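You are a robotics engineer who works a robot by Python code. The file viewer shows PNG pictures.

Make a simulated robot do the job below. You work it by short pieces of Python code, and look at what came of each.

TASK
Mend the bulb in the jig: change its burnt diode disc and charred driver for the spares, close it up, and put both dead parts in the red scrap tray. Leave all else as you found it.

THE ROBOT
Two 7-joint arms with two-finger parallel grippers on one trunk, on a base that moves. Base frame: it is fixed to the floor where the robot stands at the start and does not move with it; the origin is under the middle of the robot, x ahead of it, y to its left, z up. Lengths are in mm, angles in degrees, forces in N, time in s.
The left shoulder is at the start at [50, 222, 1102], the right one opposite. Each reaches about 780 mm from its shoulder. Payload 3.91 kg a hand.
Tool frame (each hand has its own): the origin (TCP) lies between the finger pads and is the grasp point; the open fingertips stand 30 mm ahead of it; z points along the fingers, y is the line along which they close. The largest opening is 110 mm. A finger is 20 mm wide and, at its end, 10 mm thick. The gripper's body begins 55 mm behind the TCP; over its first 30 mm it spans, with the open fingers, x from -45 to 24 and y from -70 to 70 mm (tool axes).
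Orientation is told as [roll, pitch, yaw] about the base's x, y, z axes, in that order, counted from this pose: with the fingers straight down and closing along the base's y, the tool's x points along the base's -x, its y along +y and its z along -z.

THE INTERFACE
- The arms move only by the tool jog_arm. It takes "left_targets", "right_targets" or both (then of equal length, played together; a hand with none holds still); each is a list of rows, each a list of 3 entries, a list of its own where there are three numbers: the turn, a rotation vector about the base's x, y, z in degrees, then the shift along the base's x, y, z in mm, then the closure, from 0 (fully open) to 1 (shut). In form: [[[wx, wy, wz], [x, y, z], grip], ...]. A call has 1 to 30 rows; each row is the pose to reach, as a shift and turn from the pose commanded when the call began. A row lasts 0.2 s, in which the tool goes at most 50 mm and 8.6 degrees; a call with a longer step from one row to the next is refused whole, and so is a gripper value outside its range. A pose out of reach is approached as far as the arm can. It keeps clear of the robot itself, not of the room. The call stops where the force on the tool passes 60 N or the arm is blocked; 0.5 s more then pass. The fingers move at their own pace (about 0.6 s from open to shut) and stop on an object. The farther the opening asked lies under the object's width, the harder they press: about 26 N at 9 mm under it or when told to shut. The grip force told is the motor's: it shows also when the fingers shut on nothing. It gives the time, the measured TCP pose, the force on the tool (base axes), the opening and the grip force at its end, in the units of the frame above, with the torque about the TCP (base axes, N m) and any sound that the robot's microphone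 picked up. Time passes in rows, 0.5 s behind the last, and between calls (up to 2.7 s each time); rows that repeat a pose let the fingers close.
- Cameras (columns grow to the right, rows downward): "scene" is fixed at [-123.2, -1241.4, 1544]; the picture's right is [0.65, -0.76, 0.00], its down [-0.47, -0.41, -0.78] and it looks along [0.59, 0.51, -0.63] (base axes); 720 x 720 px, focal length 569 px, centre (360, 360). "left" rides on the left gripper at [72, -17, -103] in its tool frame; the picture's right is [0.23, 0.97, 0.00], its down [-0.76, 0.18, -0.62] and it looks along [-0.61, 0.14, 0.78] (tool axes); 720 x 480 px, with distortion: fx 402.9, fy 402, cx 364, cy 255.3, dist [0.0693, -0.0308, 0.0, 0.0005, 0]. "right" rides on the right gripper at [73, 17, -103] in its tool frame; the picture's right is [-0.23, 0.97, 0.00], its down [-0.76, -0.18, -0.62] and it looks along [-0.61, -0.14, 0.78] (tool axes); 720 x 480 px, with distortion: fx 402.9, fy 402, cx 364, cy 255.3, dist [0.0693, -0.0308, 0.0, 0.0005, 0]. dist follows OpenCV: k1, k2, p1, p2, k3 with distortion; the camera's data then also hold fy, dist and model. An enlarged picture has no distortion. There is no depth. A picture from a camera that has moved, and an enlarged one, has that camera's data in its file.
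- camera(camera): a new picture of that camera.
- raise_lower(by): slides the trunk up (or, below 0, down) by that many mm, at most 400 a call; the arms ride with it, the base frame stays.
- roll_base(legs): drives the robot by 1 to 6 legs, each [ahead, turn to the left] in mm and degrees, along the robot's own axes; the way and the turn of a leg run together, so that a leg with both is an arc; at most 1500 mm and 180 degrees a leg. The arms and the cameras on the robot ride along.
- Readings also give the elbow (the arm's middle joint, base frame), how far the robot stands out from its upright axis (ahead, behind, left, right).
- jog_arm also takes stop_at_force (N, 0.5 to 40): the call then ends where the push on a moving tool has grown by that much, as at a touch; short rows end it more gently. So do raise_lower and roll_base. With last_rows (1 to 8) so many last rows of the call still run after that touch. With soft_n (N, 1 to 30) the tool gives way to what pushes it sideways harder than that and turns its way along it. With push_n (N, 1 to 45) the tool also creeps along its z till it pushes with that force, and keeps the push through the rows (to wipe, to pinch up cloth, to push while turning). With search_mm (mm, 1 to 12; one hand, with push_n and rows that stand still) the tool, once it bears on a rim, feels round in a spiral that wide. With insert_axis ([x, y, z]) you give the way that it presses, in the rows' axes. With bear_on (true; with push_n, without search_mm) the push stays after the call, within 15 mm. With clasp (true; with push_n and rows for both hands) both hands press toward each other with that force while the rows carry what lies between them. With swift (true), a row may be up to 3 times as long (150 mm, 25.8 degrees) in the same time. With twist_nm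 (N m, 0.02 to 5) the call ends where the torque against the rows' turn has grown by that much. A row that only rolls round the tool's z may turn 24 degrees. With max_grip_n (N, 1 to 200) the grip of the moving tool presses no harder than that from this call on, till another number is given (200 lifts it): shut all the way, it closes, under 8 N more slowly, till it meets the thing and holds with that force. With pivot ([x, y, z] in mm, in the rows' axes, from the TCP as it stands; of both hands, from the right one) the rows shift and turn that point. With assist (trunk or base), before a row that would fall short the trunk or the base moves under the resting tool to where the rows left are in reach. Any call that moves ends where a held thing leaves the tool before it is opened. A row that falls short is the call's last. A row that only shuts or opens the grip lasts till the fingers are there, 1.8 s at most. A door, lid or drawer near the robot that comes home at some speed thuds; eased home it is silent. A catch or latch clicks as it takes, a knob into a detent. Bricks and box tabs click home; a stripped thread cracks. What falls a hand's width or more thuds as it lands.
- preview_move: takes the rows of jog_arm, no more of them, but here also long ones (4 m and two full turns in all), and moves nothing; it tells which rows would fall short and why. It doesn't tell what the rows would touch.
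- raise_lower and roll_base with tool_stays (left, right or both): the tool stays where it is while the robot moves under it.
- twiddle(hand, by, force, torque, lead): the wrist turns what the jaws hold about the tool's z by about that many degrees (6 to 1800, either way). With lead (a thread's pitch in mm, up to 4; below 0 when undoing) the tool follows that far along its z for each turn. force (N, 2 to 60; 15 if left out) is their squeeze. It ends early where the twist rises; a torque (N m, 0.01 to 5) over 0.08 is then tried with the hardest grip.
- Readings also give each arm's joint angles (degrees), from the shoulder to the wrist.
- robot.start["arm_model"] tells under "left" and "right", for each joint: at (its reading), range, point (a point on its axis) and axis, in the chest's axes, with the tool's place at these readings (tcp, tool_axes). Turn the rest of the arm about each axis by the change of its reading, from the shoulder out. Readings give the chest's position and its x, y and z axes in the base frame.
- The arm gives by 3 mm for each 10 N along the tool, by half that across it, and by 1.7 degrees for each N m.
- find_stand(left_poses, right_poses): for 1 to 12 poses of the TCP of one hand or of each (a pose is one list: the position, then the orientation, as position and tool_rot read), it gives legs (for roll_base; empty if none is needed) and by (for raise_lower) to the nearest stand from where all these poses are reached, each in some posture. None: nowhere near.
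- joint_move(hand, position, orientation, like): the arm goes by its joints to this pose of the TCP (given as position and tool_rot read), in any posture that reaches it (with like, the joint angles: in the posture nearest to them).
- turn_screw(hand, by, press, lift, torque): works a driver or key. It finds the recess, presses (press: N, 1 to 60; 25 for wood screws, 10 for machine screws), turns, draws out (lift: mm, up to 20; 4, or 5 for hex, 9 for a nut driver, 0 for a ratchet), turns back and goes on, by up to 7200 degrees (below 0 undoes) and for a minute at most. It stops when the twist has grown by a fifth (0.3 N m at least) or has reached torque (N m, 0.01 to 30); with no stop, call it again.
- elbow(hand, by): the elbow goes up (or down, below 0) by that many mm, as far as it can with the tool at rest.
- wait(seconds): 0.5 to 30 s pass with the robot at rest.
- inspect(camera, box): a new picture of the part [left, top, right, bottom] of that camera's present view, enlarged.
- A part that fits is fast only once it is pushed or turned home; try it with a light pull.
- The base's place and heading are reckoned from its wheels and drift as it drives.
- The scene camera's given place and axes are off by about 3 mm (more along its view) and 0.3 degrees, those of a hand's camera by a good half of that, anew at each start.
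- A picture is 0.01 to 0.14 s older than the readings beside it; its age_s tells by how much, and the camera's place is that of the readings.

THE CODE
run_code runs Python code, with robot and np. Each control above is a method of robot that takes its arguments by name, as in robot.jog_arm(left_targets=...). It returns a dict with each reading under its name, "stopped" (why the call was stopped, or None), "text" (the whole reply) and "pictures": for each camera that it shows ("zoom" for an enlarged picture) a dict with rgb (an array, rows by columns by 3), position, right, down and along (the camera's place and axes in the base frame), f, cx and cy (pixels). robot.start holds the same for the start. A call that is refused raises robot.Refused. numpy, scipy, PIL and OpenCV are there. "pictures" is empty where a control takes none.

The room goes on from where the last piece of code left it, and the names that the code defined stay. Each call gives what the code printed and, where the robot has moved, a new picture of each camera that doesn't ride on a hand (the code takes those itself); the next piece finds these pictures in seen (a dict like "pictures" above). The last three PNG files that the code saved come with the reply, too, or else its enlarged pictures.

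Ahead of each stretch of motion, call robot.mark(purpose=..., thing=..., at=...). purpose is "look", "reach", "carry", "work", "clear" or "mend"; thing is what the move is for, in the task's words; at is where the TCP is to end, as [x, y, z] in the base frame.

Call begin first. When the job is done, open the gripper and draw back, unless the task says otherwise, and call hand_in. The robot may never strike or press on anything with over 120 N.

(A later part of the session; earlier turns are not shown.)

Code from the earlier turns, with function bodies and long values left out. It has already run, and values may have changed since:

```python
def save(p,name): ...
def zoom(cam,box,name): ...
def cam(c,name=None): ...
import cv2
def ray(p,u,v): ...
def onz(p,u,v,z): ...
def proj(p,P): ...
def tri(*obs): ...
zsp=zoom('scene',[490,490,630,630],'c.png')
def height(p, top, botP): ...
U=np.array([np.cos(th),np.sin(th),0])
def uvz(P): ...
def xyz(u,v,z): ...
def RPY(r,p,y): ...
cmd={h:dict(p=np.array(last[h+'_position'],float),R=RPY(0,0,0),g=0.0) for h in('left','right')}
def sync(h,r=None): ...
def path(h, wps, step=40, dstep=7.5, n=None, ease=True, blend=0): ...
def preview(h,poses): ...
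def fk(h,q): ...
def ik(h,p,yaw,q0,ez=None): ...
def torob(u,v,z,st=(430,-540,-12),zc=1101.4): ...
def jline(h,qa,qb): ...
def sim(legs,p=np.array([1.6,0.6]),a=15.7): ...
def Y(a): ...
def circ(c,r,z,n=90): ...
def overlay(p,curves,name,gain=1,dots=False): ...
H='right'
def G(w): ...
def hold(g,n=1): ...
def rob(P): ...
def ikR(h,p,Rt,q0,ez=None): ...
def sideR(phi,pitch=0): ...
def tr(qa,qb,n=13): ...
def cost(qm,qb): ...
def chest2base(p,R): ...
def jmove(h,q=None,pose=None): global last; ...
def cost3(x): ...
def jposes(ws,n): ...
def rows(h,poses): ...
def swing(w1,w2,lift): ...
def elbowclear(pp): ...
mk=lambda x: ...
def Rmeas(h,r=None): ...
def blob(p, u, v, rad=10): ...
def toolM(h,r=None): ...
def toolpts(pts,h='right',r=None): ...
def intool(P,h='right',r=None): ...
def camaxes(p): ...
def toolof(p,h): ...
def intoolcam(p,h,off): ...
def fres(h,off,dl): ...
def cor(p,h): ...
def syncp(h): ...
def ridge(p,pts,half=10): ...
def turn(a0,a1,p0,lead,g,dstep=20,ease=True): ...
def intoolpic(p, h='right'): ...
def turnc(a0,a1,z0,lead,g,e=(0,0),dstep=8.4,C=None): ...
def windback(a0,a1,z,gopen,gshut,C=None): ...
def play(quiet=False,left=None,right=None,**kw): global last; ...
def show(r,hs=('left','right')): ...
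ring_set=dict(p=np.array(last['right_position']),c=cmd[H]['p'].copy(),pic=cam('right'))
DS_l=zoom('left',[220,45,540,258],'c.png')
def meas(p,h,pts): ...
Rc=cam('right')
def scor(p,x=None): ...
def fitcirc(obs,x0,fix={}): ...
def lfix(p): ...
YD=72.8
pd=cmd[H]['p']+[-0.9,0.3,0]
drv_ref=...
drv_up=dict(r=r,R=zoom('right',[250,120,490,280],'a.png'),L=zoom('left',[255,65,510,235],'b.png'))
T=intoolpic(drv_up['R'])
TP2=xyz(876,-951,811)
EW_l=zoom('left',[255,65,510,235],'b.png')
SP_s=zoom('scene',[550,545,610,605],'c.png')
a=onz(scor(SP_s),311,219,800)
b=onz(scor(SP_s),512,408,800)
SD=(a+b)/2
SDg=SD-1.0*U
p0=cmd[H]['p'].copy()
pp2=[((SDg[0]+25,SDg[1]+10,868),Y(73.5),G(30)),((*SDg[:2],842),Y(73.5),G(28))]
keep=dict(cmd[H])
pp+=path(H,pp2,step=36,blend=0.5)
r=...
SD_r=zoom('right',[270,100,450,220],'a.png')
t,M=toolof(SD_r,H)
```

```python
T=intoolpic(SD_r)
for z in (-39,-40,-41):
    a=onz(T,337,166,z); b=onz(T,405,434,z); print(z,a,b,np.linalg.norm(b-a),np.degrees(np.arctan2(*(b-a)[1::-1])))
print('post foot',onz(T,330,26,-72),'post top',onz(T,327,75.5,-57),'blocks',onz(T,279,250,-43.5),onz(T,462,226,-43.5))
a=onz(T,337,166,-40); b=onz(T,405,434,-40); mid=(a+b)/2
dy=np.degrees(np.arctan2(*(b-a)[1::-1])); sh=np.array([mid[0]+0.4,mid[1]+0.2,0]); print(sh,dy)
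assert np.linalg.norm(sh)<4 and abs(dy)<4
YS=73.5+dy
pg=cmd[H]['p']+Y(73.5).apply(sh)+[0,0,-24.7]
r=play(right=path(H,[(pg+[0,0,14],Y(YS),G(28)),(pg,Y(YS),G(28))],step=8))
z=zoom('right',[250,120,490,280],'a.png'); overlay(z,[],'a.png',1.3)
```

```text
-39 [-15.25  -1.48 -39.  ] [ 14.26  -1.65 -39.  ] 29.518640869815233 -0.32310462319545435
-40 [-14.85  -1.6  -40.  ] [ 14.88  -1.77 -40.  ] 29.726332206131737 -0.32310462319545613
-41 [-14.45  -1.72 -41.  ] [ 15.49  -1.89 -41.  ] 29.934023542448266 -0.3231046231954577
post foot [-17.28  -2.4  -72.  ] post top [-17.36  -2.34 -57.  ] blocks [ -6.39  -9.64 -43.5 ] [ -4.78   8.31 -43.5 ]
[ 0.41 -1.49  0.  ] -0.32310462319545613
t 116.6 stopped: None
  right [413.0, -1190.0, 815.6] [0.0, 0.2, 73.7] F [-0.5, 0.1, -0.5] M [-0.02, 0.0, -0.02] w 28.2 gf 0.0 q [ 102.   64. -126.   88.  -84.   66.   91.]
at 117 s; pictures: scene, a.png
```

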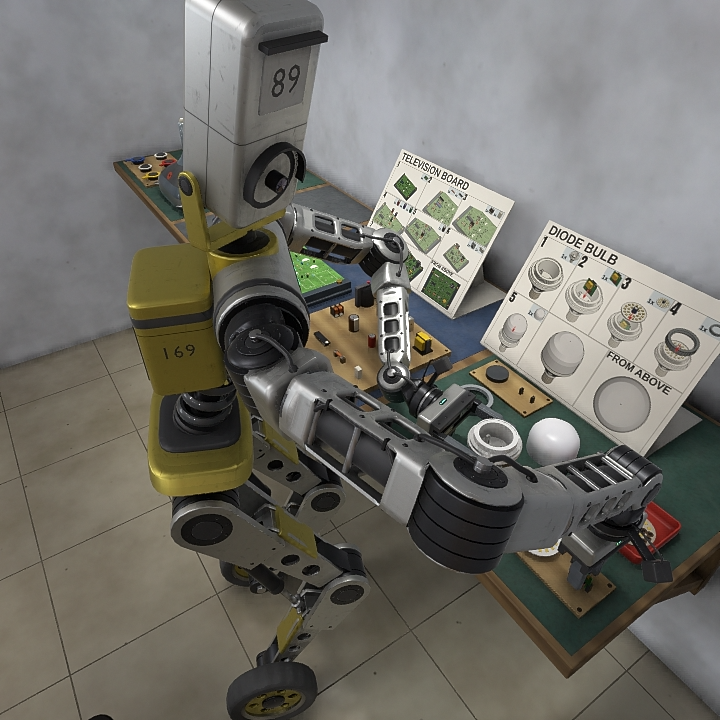

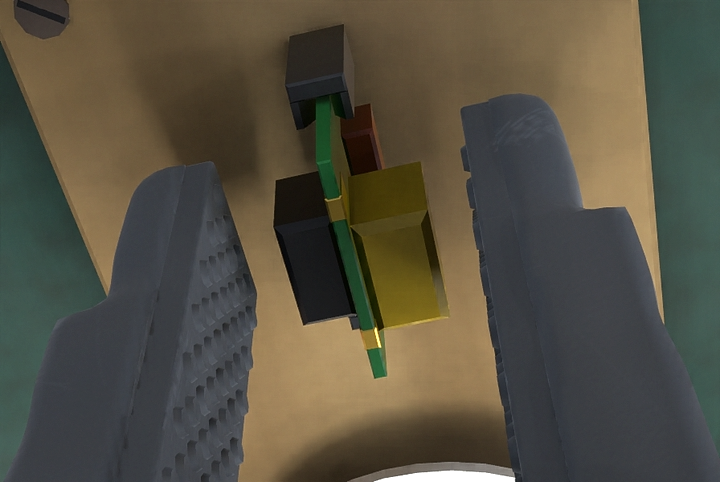

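```python
r=play(right=hold(G(6)))
assert 15<r['right_width']<19
p0=cmd[H]['p'].copy()
robot.mark(purpose='carry',thing='spare driver',at=drv_ref['cmd'].round().tolist())
r=play(right=path(H,[(p0+[0,0,20],None,None)],step=5,ease=False),stop_at_force=15)
ND=zoom('right',[250,120,490,280],'c.png'); overlay(ND,[],'c.png',1.3)
assert not r['stopped']
PI=np.array([506.6,-983.6])
pp=path(H,[(p0+[0,0,70],None,None),(xyz(745,-890,940),Y(YD),None),((*PI,940),Y(YD),None),((*PI,922),Y(YD),None)],step=34,blend=0.6)
pp+=[(np.array([*PI,z]),Y(YD),G(6)) for z in (912,905,901.5)]
if 'every row' in preview(H,pp)['text']:
    r=play(right=pp)
I1=zoom('right',[270,95,450,215],'a.png'); overlay(I1,[],'a.png',1.5); I1l=zoom('left',[255,65,510,235],'b.png'); print(toolof(I1,H)[0])
```

```text
t 117.2 stopped: None
  right [412.8, -1190.1, 815.6] [0.0, 0.2, 73.1] F [0.1, -0.3, -0.6] M [0.0, 0.0, 0.0] w 16.8 gf 26.4 q [ 102.   64. -126.   88.  -84.   66.   92.]
t 118.5 stopped: None
  right [412.4, -1191.6, 837.2] [-0.1, 0.2, 73.1] F [0.1, 0.1, -0.6] M [-0.02, 0.01, 0.0] w 16.8 gf 25.9 q [ 104.   65. -124.   90.  -84.   69.   92.]
every row is in reach
t 121.4 stopped: None
  right [505.9, -983.5, 901.3] [-0.2, -0.1, 73.0] F [-0.1, -0.8, 0.6] M [0.03, 0.02, 0.01] w 16.8 gf 26.1 q [ 110.   46. -117.  114.  -82.   73.  135.]
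[ 505.93 -982.74  902.31]
at 121 s; pictures: scene, c.png, a.png, b.png
```

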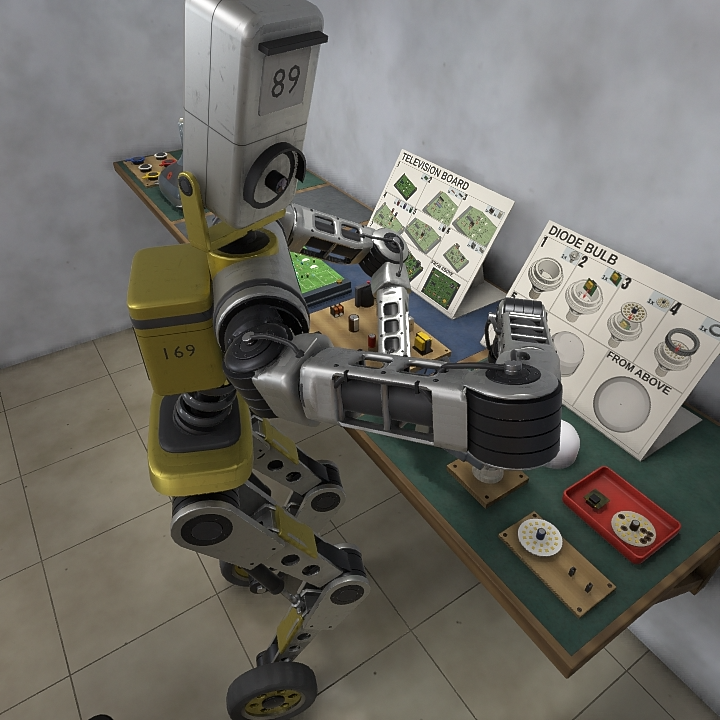

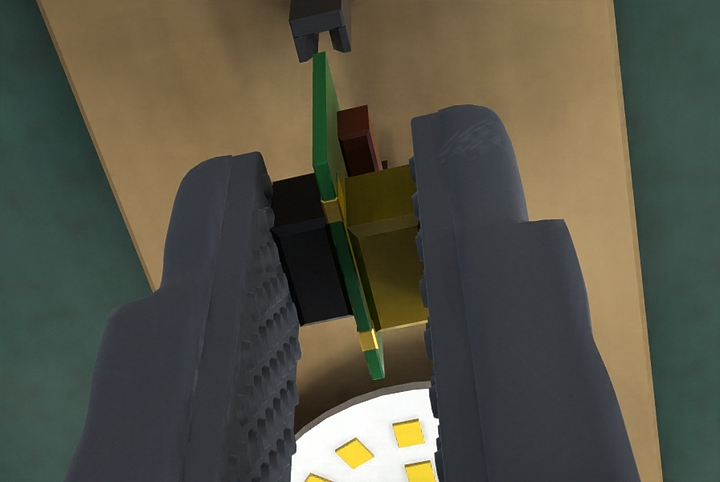

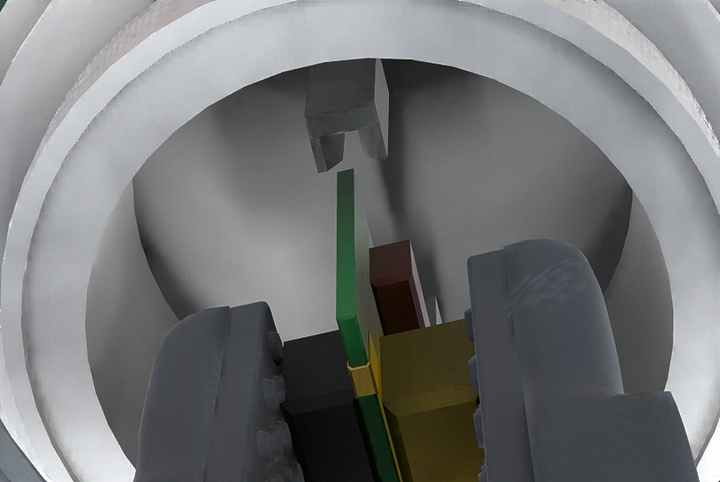

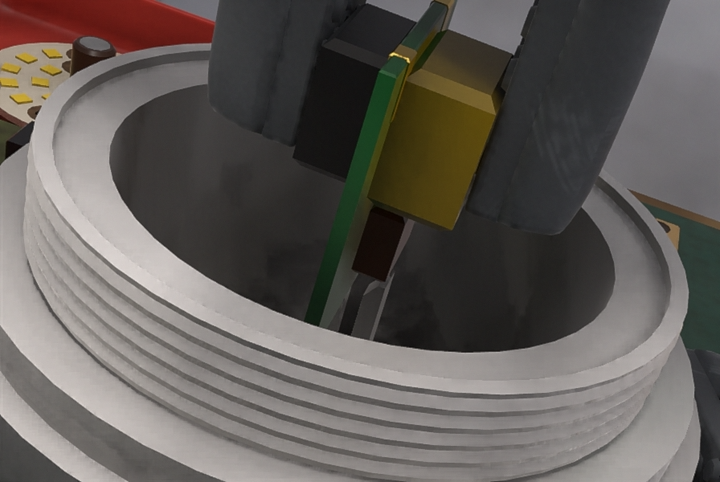

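```python
def edgefit(p,x0,fix,half=7,arc=(0,360),sign=0,n=72,thr=10):
    # refine a circle on the strongest radial edge near the guess
    from scipy.ndimage import map_coordinates
    g=cv2.GaussianBlur(p['rgb'].astype(np.float32).mean(2),(0,0),0.9); x=np.array(x0,float)
    for it,hf in enumerate((half,4,3)):
        pts=[]
        for a in np.radians(np.linspace(*arc,n,endpoint=False)):
            d=np.array([np.cos(a),np.sin(a),0]); P=x[:3]+x[3]*d; q=proj(p,P); tg=proj(p,P+[-d[1],d[0],0])-q
            nn=np.array([tg[1],-tg[0]])/np.linalg.norm(tg); nn*=np.sign(nn@(proj(p,P+d)-q))
            if not(hf<q[0]<g.shape[1]-hf and hf<q[1]<g.shape[0]-hf): continue
            s=np.arange(-hf,hf+.01,.25); S=lambda o:map_coordinates(g,[q[1]+(s+o)*nn[1],q[0]+(s+o)*nn[0]],order=1)
            gr=S(1)-S(-1); gr=np.abs(gr) if sign==0 else gr*sign; k=gr.argmax()
            if gr[k]>thr and 0<k<len(s)-1: pts.append(q+s[k]*nn)
        x,e=fitcirc([(p,pts)],x,fix)
    return x,e,len(pts)
T=intoolpic(I1); TN=intoolpic(ND)
x,e=fitcirc([(T,[(86,320),(134,178),(230,95),(375,58),(520,88),(632,190),(672,330)])],[0,0,-35,27.9],{3:27.9}); print(x,e)
x,e,n=edgefit(T,x,{3:27.9},sign=1); print('well in tool',x,e,n)
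xr,e=fitcirc([(intoolpic(drv_ref['R']),[(100,260),(143,137),(345,42),(560,140),(600,260),(360,469)])],[0,0,-12,27.9],{3:27.9})
xr,e,n=edgefit(intoolpic(drv_ref['R']),xr,{3:27.9},sign=1); print('well in tool, old seated',xr,e,n)
a=onz(TN,321,165,-15.5); b=onz(TN,379,379,-15.5); print('top',a,b,np.linalg.norm(a-b)); print('bottom',onz(T,345,170,-47.5),'old bottom',onz(intoolpic(drv_up['R']),324,41,-47.5))
# post corners relative to the well's centre, from the left and right cameras together
wl_,e,n=edgefit(lfix(EW_l),[508.4,-982.5,867,27.9],{3:27.9},sign=1); print('well L',wl_,e,n)
def rel(p,c,yaw=0):
    q=dict(p); R=Y(yaw); q['position']=R.apply(p['position']-c[:3])
    for k in('right','down','along'): q[k]=R.apply(p[k])
    return q
Lw=rel(lfix(EW_l),wl_,-73); Rw=rel(T,x)
for l,r_ in [((345,252),(305,117)),((394,269),(375,101)),((333,269),(318,172)),((387,289),(387,157))]: print('post',tri((Lw,*l),(Rw,*r_)))
```

```text
[  0.3   -1.13 -35.52  27.9 ] 1.9
well in tool [  0.13  -1.15 -35.06  27.9 ] 1.5 41
well in tool, old seated [ -0.44  -0.47 -12.02  27.9 ] 1.2 45
top [-13.58  -0.55 -15.5 ] [ 16.13  -0.52 -15.5 ] 29.716398098220616
bottom [-13.18  -1.37 -47.5 ] old bottom [-14.54  -0.37 -47.5 ]
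well L [ 508.57 -981.97  867.17   27.9 ] 1.5 72
post (array([-17.69,  -3.27, -16.73]), [0.057013635029707986, 0.0570136350297142])
post (array([-17.71,   3.61, -16.61]), [0.17512667449507122, 0.17512667449507266])
post (array([-12.11,  -3.39, -16.5 ]), [0.05258015367457379, 0.05258015367457195])
post (array([-12.07,   3.76, -16.47]), [0.08651370593357702, 0.0865137059335744])
at 121 s; pictures: none, as the robot has not moved
```

```python
def wellintool(guess):
    z=zoom('right',[250,90,490,250],'a.png'); overlay(z,[],'a.png',1.5)
    x,e,n=edgefit(intoolpic(z),guess,{3:27.9},sign=1,half=16); print('well in tool',x,e,n); return x
pg=cmd[H]['p']+Y(YD).apply([-1.6,0.35,-2.5])
r=play(right=[(pg,Y(YD),G(6))])
x=wellintool([1.2,-1.4,-33,27.9]); zoom('left',[255,65,510,235],'b.png');
```

```text
t 121.9 stopped: None
  right [506.1, -986.3, 899.3] [-0.2, 0.0, 73.0] F [0.9, 0.0, 0.5] M [0.0, 0.01, -0.01] w 16.8 gf 26.2 q [ 110.   46. -117.  114.  -82.   73.  134.]
well in tool [  2.33  -1.47 -32.87  27.9 ] 1.0 46
at 122 s; pictures: scene, a.png, b.png
```

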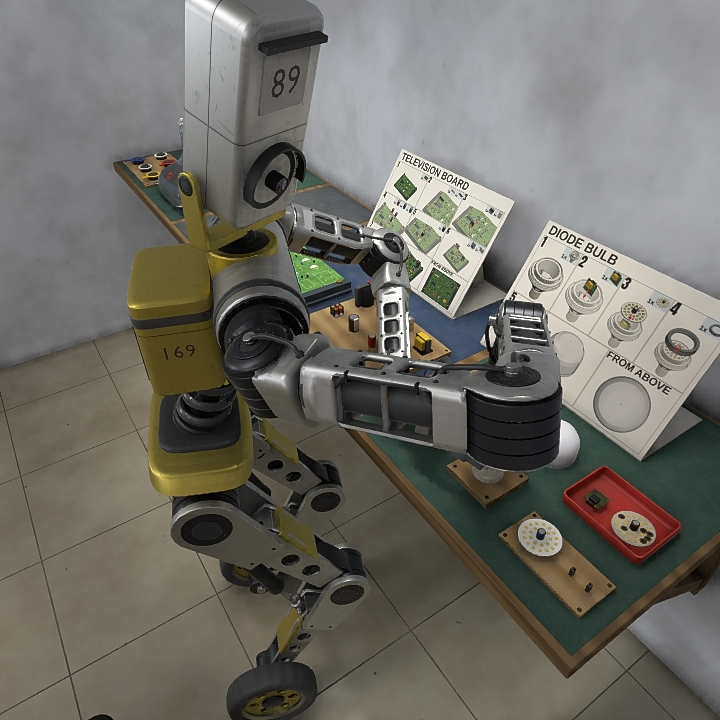

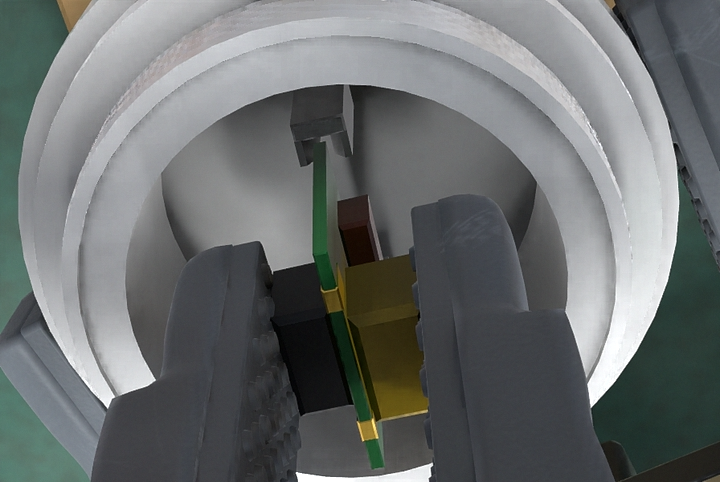

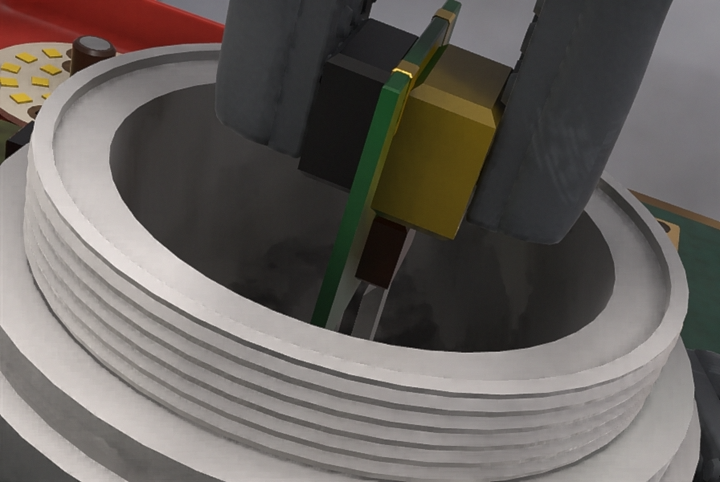

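```python
p0=cmd[H]['p'].copy(); sh=Y(YD).apply([0.55,0,0])
robot.mark(purpose='work',thing='spare driver',at=(p0+[0,0,-21]).round().tolist())
pp=[(p0+sh+[0,0,-d],Y(YD),G(6)) for d in (0.8,2,3.5,5.5,8,11,14,17,19.5,21.5,23)]
r=play(right=pp,stop_at_force=5,quiet=True); show(r)
x=wellintool([1.7,-1.4,-32.9+(899.3-r['right_position'][2]),27.9]); zoom('left',[255,65,510,235],'b.png');
```

```text
t 124.9 stopped: stopped in row 11 (right hand): the force on the tool changed by as much as was asked; the commanded pose now lies on the row's line, as far along as the tool got
  left [507.8, -963.2, 841.3] [-0.1, 85.2, 88.9] F [0.3, -0.6, -1.7] M [0.02, -0.01, -0.01] w 87.7 gf 26.2 q [  67.    8. -117.  100.  -43.  -50.  -64.]
  right [506.3, -984.5, 877.8] [-0.2, -0.1, 73.0] F [0.5, 0.0, 0.9] M [0.0, 0.0, 0.01] w 16.8 gf 26.1 q [ 107.   46. -118.  114.  -85.   71.  135.]
well in tool [  1.71  -1.48 -12.21  27.9 ] 1.5 37
at 125 s; pictures: scene, a.png, b.png
```

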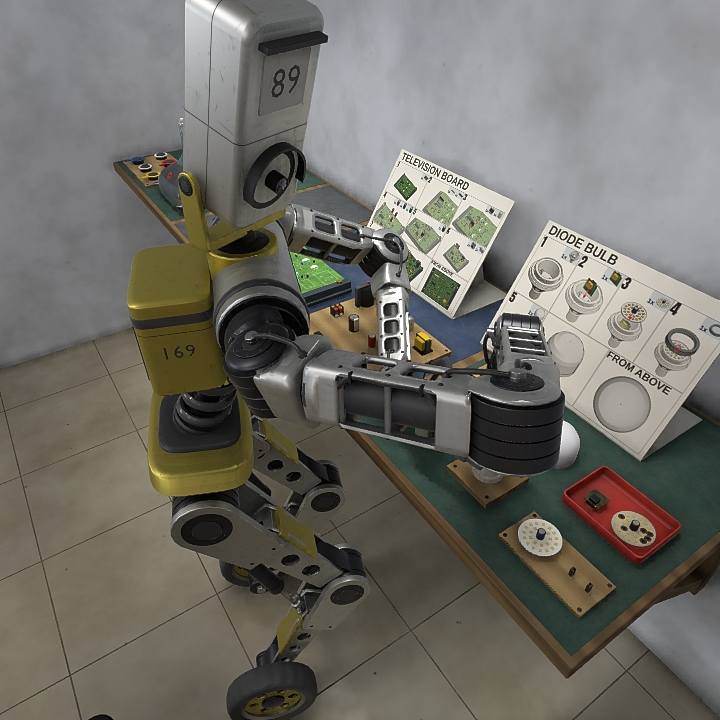

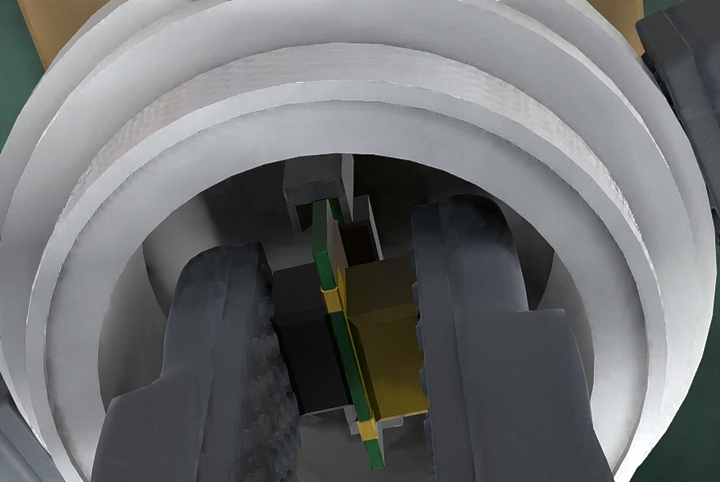

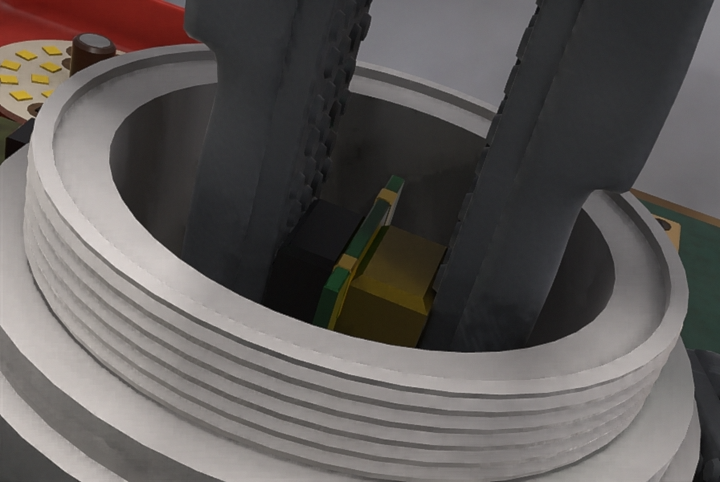

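```python
p0=cmd[H]['p'].copy()
r=play(right=[(p0+[0,0,-d],Y(YD),G(6)) for d in (1.3,2.6,3.9,5)],stop_at_force=11,quiet=True); show(r)
x=wellintool([1.7,-1.4,-12.2,27.9]); zoom('left',[255,65,510,235],'b.png');
```

```text
t 125.9 stopped: None
  left [507.9, -962.9, 841.1] [0.4, 85.3, 89.4] F [0.5, -0.6, -1.0] M [0.0, 0.01, 0.0] w 87.7 gf 25.4 q [  67.    8. -117.  100.  -43.  -50.  -64.]
  right [506.3, -984.0, 877.5] [-0.4, 0.0, 72.9] F [-0.7, 0.3, 10.5] M [0.05, 0.0, 0.03] w 16.8 gf 26.1 q [ 107.   46. -118.  114.  -85.   71.  135.]
well in tool [  1.59  -1.53 -12.17  27.9 ] 1.1 37
at 126 s; pictures: scene, a.png, b.png
```

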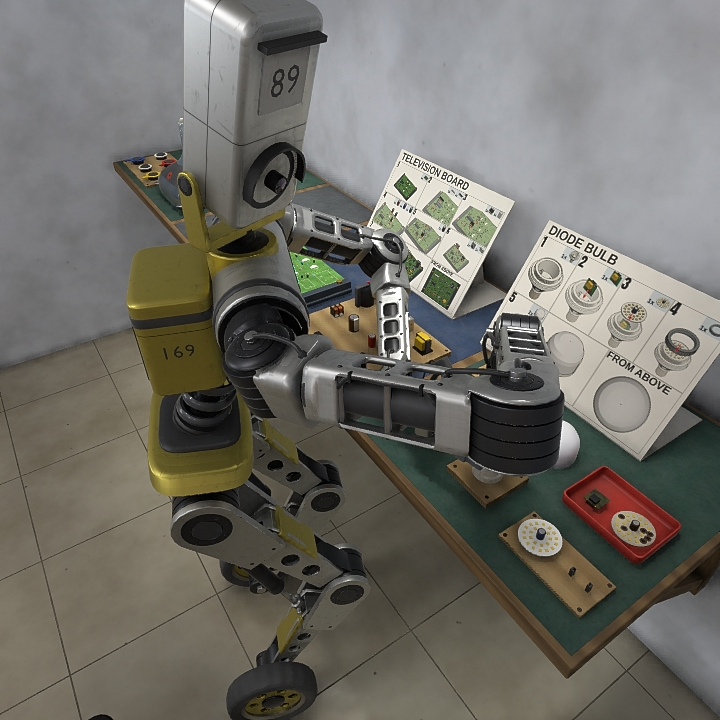

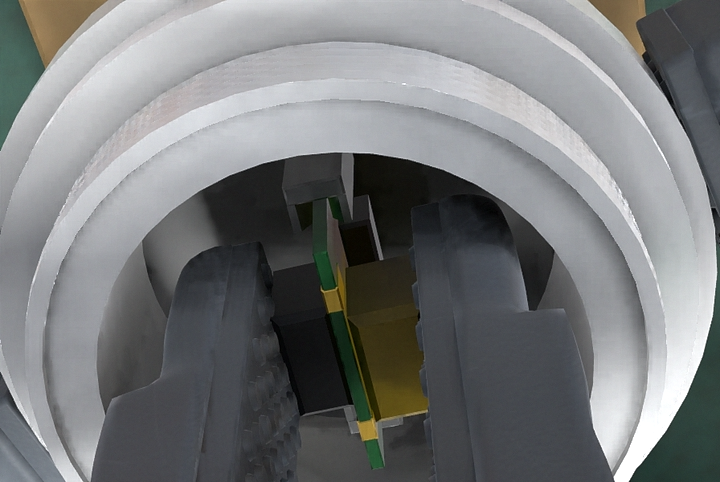

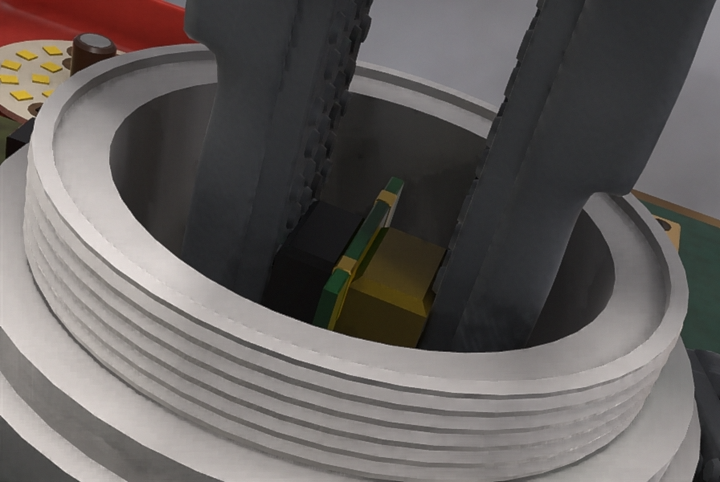

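```python
SDc,e=tri((scor(zsp),267,212),(cor(Rc,H),659,12)); print(SDc,e,uvz(SDc))
p0=cmd[H]['p'].copy()
robot.mark(purpose='clear',thing='spare driver',at=(p0+[0,0,40]).round().tolist())
pp=[(p0+[0,0,4],Y(YD),G(6)),(p0+[0,0,4],Y(YD),G(23))]+[(p0+[0.5,0,d],Y(YD),G(23)) for d in (8,15,25,40)]
keep=dict(cmd[H]); cmd[H]=dict(p=pp[-1][0],R=pp[-1][1],g=pp[-1][2])
pp2=path(H,[(p0+[0,0,52],None,None),(xyz(735,-890,920),Y(85),G(30)),((*SDc[:2],870),Y(90),G(30)),((*SDc[:2],SDc[2]+38),Y(90),G(30))],step=34,blend=0.6); cmd[H]=keep
if 'every row' in preview(H,pp+pp2)['text'] and 785<SDc[2]<802:
    robot.mark(purpose='reach',thing='spare diode disc',at=(SDc+[0,0,18]).round().tolist())
    r=play(right=pp+pp2)
SD2=zoom('right',[250,85,490,245],'a.png'); t,M=toolof(SD2,H); print(t)
z=zoom('left',[255,65,510,235],'b.png'); z=zoom('scene',[460,402,530,472],'c.png')
```

```text
[  439.19 -1113.59   794.49] [0.11858625344047828, 0.1185862534406734] [ 725.81 -951.93  794.49]
every row is in reach
t 129.3 stopped: None
  right [439.5, -1112.1, 832.5] [-0.1, 0.2, 90.3] F [0.3, 0.0, -0.7] M [0.01, -0.01, 0.0] w 28.5 gf 0.1 q [ 103.   63. -122.  104.  -89.   69.   92.]
[  439.13 -1110.38   833.36]
at 129 s; pictures: scene, a.png, b.png, c.png
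```

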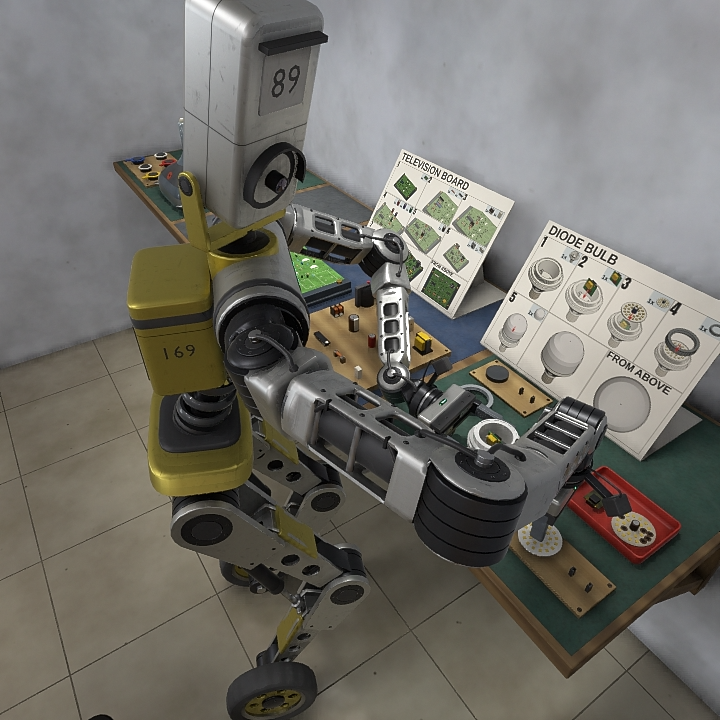

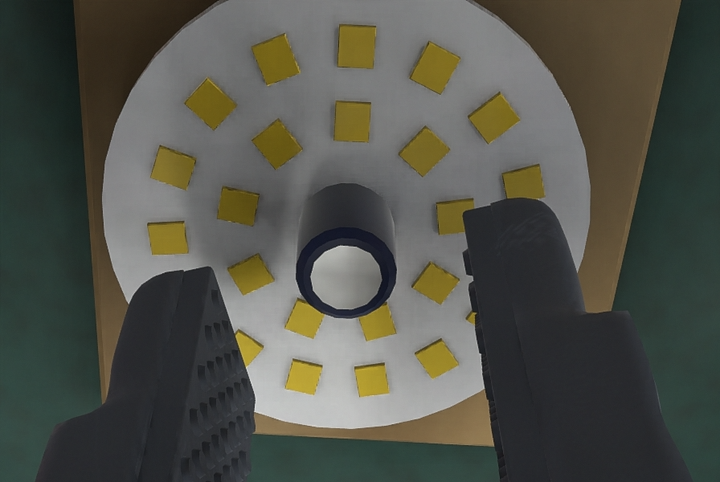

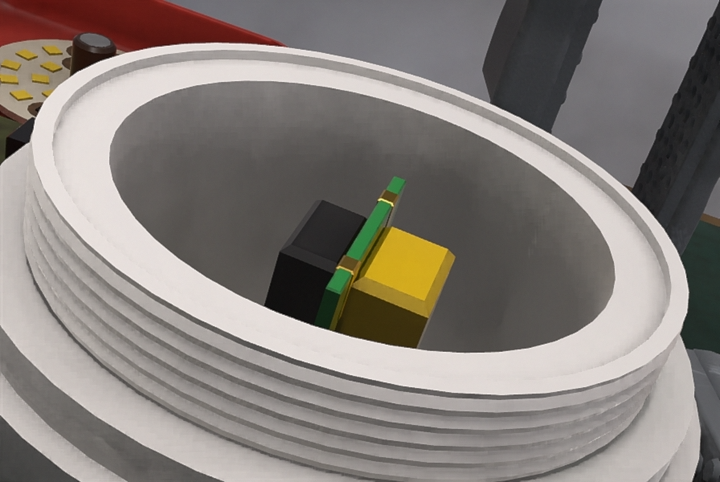

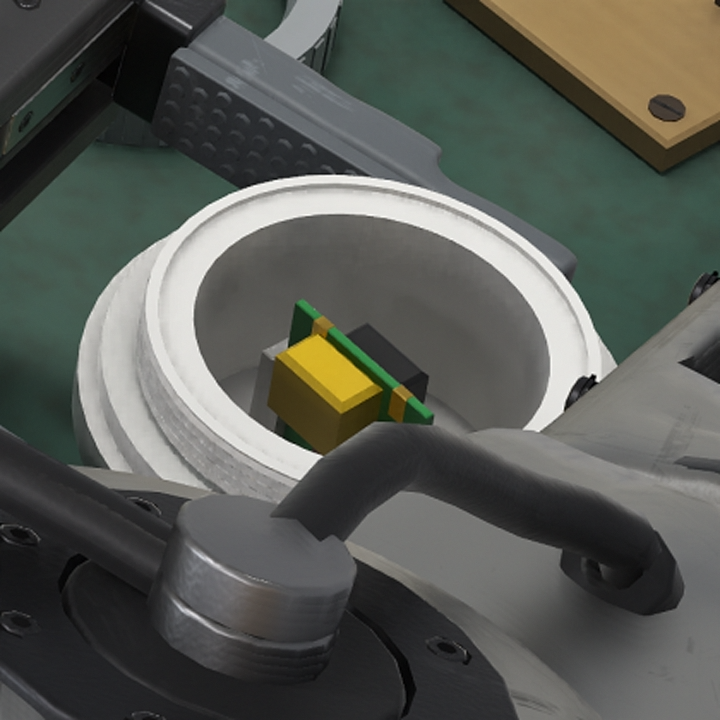

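```python
xd,e=fitcirc([(lfix(DS_l),[(122,150),(150,106),(230,83),(150,212),(250,283),(370,326),(470,338),(570,322),(612,260),(560,187)])],[508.5,-982,869,32.5],{1:wl_[1]}); print('old disc',xd,e)
xl,e=fitcirc([(lfix(EW_l),[(52,150),(85,82),(150,55),(240,50),(430,88),(580,163),(665,250),(655,335),(560,378),(470,382),(300,352),(150,280),(75,210)])],[508.5,-982,868.5,33],{1:wl_[1]}); print('lip inner',xl,e)
RD=xd[3]
T=intoolpic(SD2); x,e=fitcirc([(T,[(103,200),(130,95),(590,190),(560,100),(340,428),(440,405),(115,270),(200,22),(490,20)])],[0,0,-53,RD],{3:RD}); print('disc in tool',x,e,'cap',onz(T,346,277,x[2]+14))
sh=np.array([x[0],x[1],x[2]+32.6]); print(sh)
assert np.linalg.norm(sh[:2])<5 and -24<sh[2]<-16
pg=cmd[H]['p']+Y(90).apply(sh)
pp=path(H,[(pg+[0,0,10],None,None),(pg,None,None)],step=7)
r=play(right=pp)
z=zoom('right',[235,75,505,255],'a.png'); x,e,n=edgefit(intoolpic(z),[0,0,-32.6,RD],{3:RD},sign=-1,half=16,thr=14); print(x,e,n)
```

```text
old disc [ 508.81 -981.97  869.18   33.1 ] 2.4
lip inner [ 508.56 -981.97  868.19   33.97] 3.3
disc in tool [ -0.51  -0.88 -52.23  33.1 ] 3.5 cap [ -0.48  -0.78 -38.23]
[ -0.51  -0.88 -19.63]
t 130.4 stopped: None
  right [440.5, -1113.1, 813.2] [-0.1, 0.2, 90.3] F [0.0, -0.3, 0.7] M [-0.01, 0.0, -0.03] w 28.5 gf 0.0 q [ 100.   62. -122.  102.  -90.   66.   92.]
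[ -0.64   0.54 -31.65  33.1 ] 3.1 48
at 130 s; pictures: scene, a.png
```

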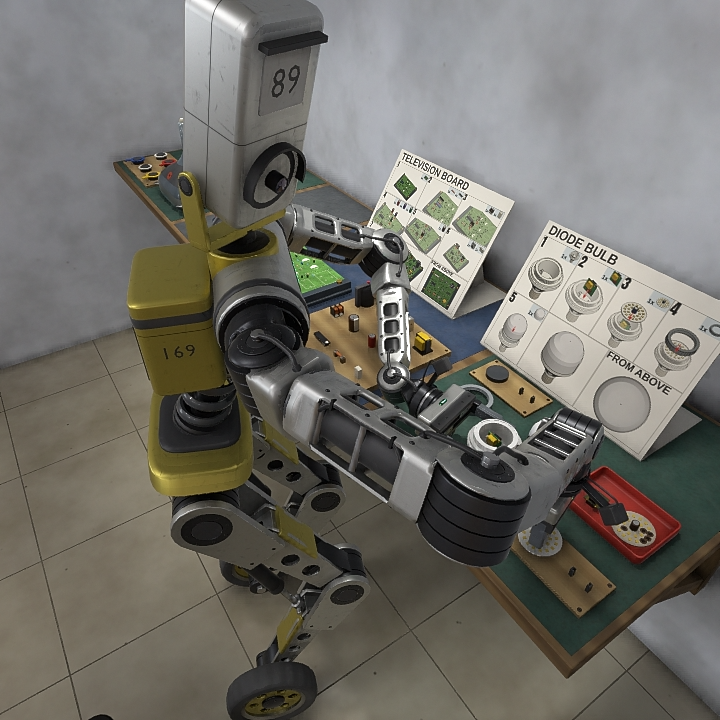

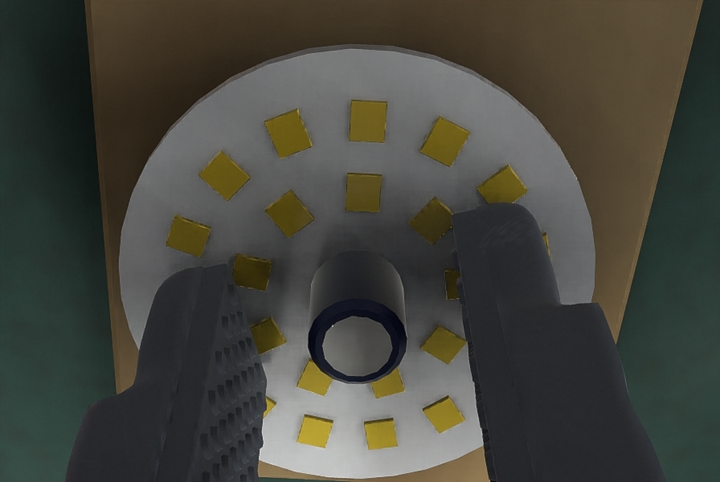

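```python
r=play(right=hold(G(1)))
assert 10<r['right_width']<13
p0=cmd[H]['p'].copy(); PD=np.array([508.0,-982.6])
robot.mark(purpose='carry',thing='spare diode disc',at=[*PD,900])
pp=path(H,[(p0+[0,0,60],None,None),(xyz(735,-915,920),None,None),((*PD,926),Y(89.3),None),((*PD,916),None,None)],step=32,blend=0.5)
pp+=[(np.array([*PD,z]),Y(89.3),G(1)) for z in (909,905.5)]
if 'every row' in preview(H,pp)['text']:
    r=play(right=pp)
I2=zoom('right',[220,35,520,235],'a.png'); I2l=zoom('left',[255,65,510,235],'b.png'); print(toolof(I2,H)[0])
```

```text
t 131.0 stopped: None
  right [440.5, -1113.1, 813.2] [-0.1, 0.2, 90.3] F [0.1, 0.4, 0.5] M [0.0, -0.01, -0.03] w 11.3 gf 26.9 q [ 100.   62. -122.  102.  -90.   66.   92.]
every row is in reach
t 133.5 stopped: None
  right [507.3, -982.9, 905.4] [-0.4, 0.1, 89.7] F [0.3, -0.9, 0.5] M [0.02, -0.01, 0.0] w 11.3 gf 26.3 q [ 109.   46. -115.  114.  -82.   74.  118.]
[ 508.27 -982.05  906.83]
at 134 s; pictures: scene, a.png, b.png
```

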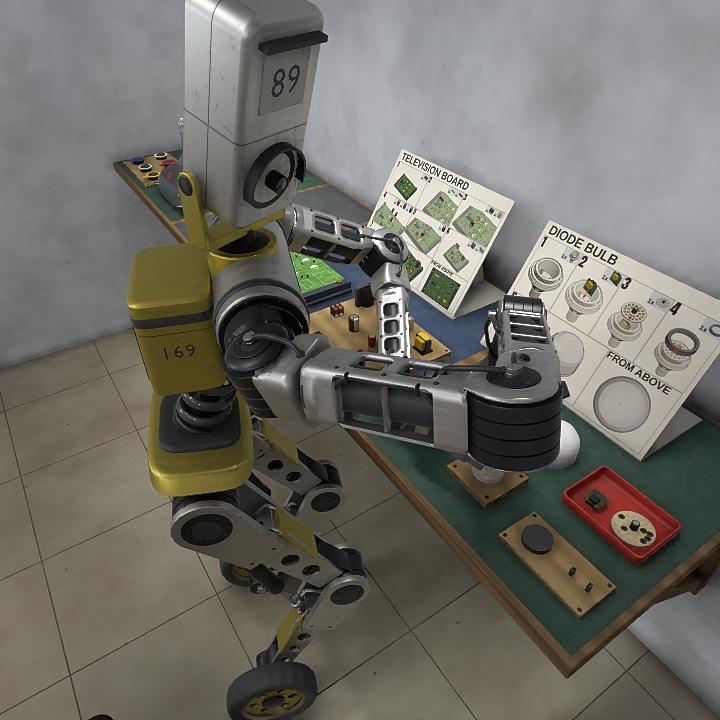

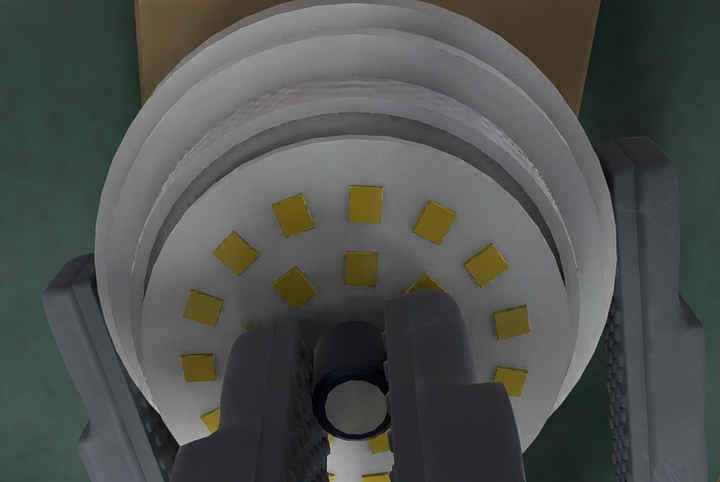

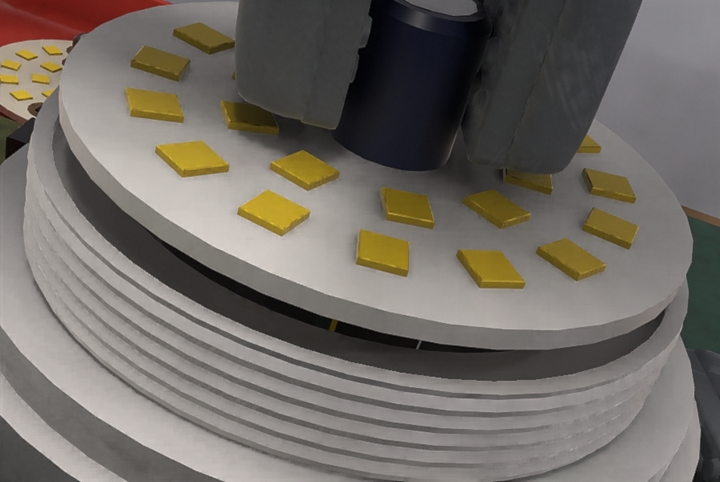

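```python
Lp=lfix(I2l)
x,e=fitcirc([(Lp,[(59,92),(75,42),(130,14),(100,165),(200,238),(330,297),(480,326),(590,325),(670,293),(692,240),(660,175),(610,130)])],[508.5,-982,875,RD],{3:RD}); print('disc L',x,e,'offset',x[:2]-wl_[:2])
T=intoolpic(I2)
xd2,e=fitcirc([(T,[(141,340),(160,255),(230,175),(355,139),(470,167),(550,250),(567,330),(550,415),(160,415)])],[0,0,-32,RD],{3:RD}); print('disc R',xd2,e)
xl2,e=fitcirc([(T,[(150,262),(180,200),(250,140),(355,112),(460,138),(530,198),(563,262)])],[0,0,-38,33.97],{3:33.97,2:xd2[2]-(x[2]-868.2)}); print('lip R',xl2,e)
xl2,e,n=edgefit(T,xl2,{3:33.97,2:xl2[2]},arc=(100,240),sign=1,half=5,thr=6); print('lip R',xl2,e,n,'offset',Y(89.5).apply(xd2[:3]-xl2[:3]))
```

```text
disc L [ 508.84 -980.24  874.72   33.1 ] 3.2 offset [0.26 1.73]
disc R [ -0.41   0.19 -32.07  33.1 ] 3.0
lip R [ -0.89   0.43 -38.59  33.97] 2.0
lip R [ -1.21   0.14 -38.59  33.97] 2.0 72 offset [-0.04  0.8   6.52]
at 134 s; pictures: none, as the robot has not moved
```

```python
p0=cmd[H]['p'].copy(); sh=np.array([-0.1,-0.8,0])
pp=[(p0+sh+[0,0,-d],Y(89.3),G(1)) for d in (1.2,2.5,3.8,5,6.2,7.4)]
r=play(right=pp,stop_at_force=3,quiet=True); show(r)
I2=zoom('right',[220,35,520,235],'a.png'); I2l=zoom('left',[220,45,540,258],'b.png')
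overlay(lfix(I2l),[circ(xd,RD,xd[2],200)],'b.png',dots=True)
```

```text
t 135.2 stopped: stopped in row 6 (right hand): the force on the tool changed by as much as was asked; the commanded pose now lies on the row's line, as far along as the tool got
  left [507.8, -963.1, 841.3] [-0.5, 85.1, 88.7] F [-0.2, 0.0, 0.3] M [0.01, 0.01, 0.0] w 87.7 gf 26.1 q [  67.    8. -117.  100.  -43.  -50.  -64.]
  right [507.8, -983.5, 899.5] [-0.4, 0.2, 89.7] F [0.6, -0.6, 0.2] M [-0.01, 0.0, -0.01] w 11.3 gf 26.3 q [ 109.   46. -115.  114.  -83.   74.  118.]
at 135 s; pictures: scene, a.png, b.png
```

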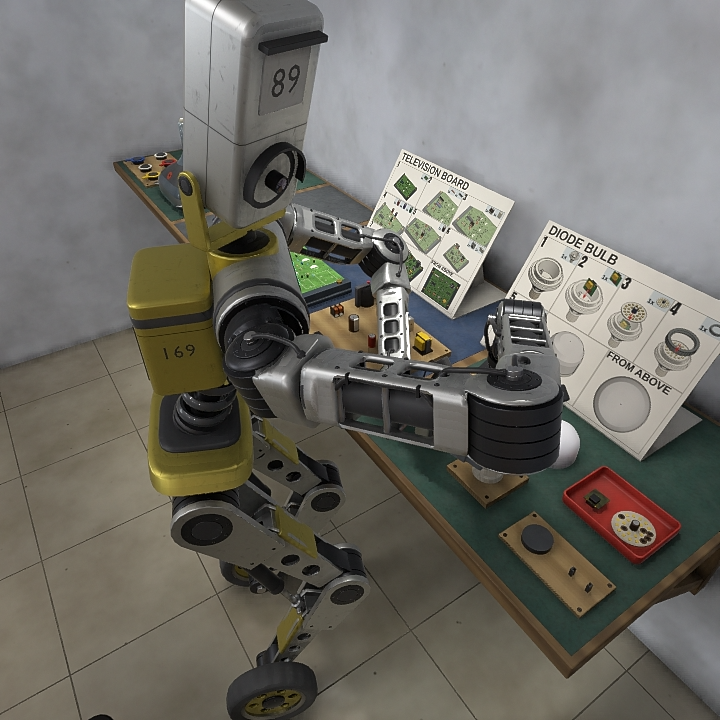

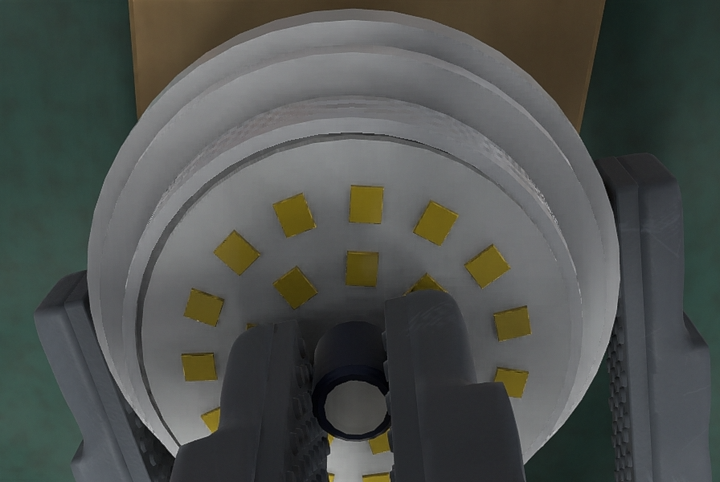

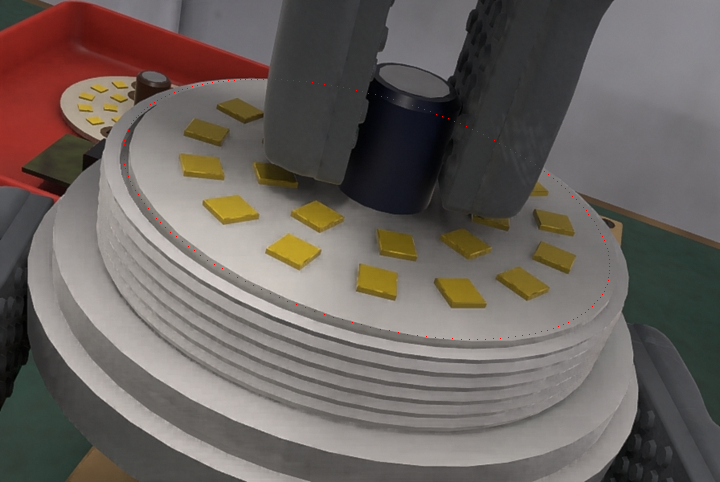

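```python
p0=cmd[H]['p']+[0.7,0,-0.3]
robot.mark(purpose='clear',thing='spare diode disc',at=(p0+[0,0,35]).round().tolist())
pp=[(p0,Y(89.3),G(1)),(p0,Y(89.3),G(1)),(p0,Y(89.3),G(30))]
r=play(right=pp)
I2=zoom('right',[220,35,520,235],'a.png'); I2l=zoom('left',[220,45,540,258],'b.png')
overlay(lfix(I2l),[circ(xd,RD,xd[2],200)],'b.png',dots=True)
```

```text
t 136.1 stopped: None
  right [507.6, -984.4, 900.7] [-0.5, 0.0, 89.1] F [0.3, -0.5, 0.2] M [-0.02, 0.0, 0.0] w 29.5 gf 0.0 q [ 109.   46. -115.  114.  -83.   74.  118.]
at 136 s; pictures: scene, a.png, b.png
```

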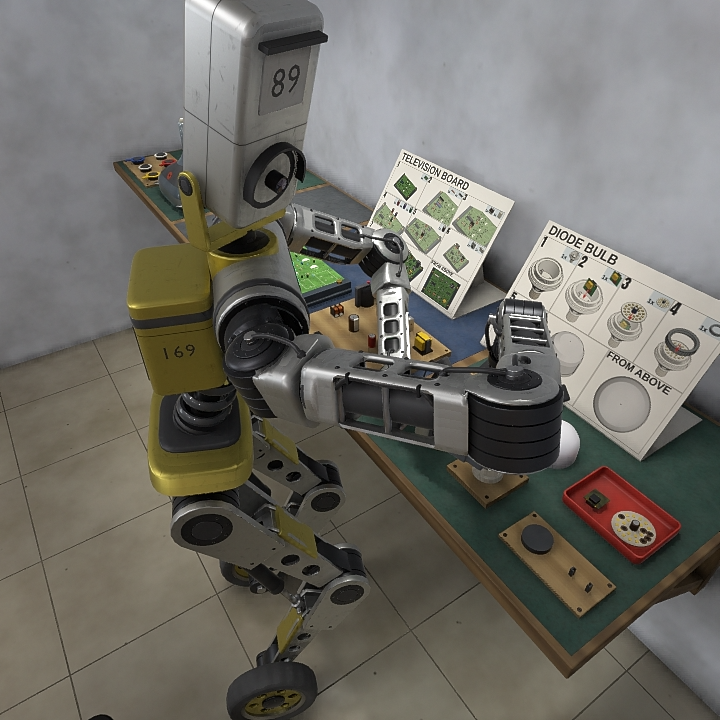

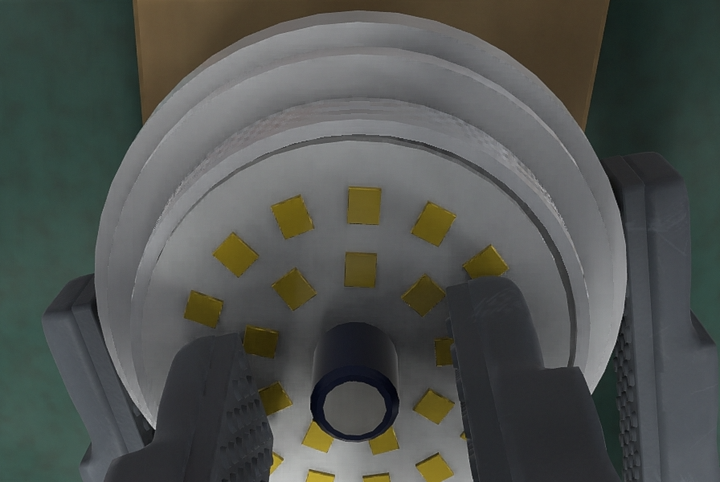

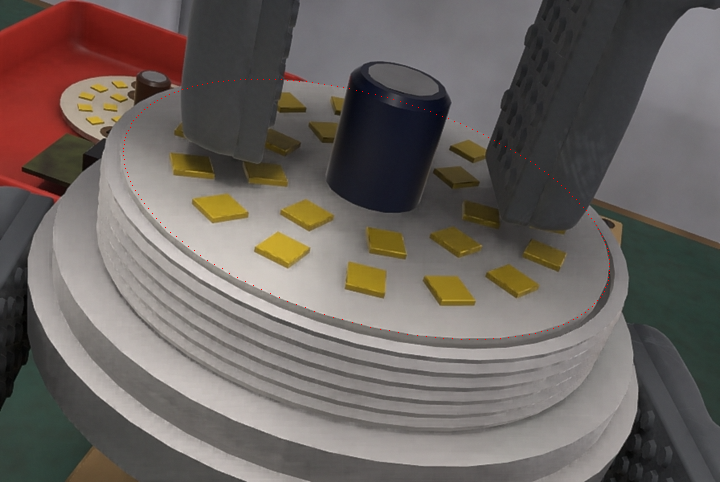

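```python
p0=cmd[H]['p'].copy(); pg=ring_set['c']+[0,0,0.3]; print(pg)
robot.mark(purpose='reach',thing='retaining ring',at=pg.round().tolist())
pp=path(H,[(p0+[0,0,32],Y(94),G(36)),(xyz(850,-780,945),Y(138),G(96)),(xyz(870,-665,915),Y(176),None),(pg+[0,0,70],Y(180),None),(pg+[0,0,22],Y(180),None)],step=36,dstep=8.4,blend=0.7)
pp+=[(pg+[0,0,d],Y(180),G(96)) for d in (10,3,0)]
if 'every row' in preview(H,pp)['text']:
    r=play(right=pp); print(r['right_elbow'])
z=zoom('right',[190,50,560,296],'a.png'); T=intoolpic(z)
overlay(T,[circ((0,0),39.3,-19,200),circ((0,0),31.3,-19,200)],'a.png',1.5,dots=True)
NDS=zoom('left',[220,45,540,258],'b.png'); zoom('scene',[455,400,535,480],'c.png');
```

```text
[ 655.75 -863.16  795.53]
every row is in reach
t 140.2 stopped: None
  right [655.7, -863.7, 796.0] [-0.2, 0.0, -179.9] F [-0.4, 0.7, 0.7] M [-0.02, 0.0, 0.01] w 96.5 gf 0.1 q [  88.    9. -110.   81.  -88.   69.   36.]
[426.2, -1006.3, 1089.3]
at 140 s; pictures: scene, a.png, b.png, c.png
```

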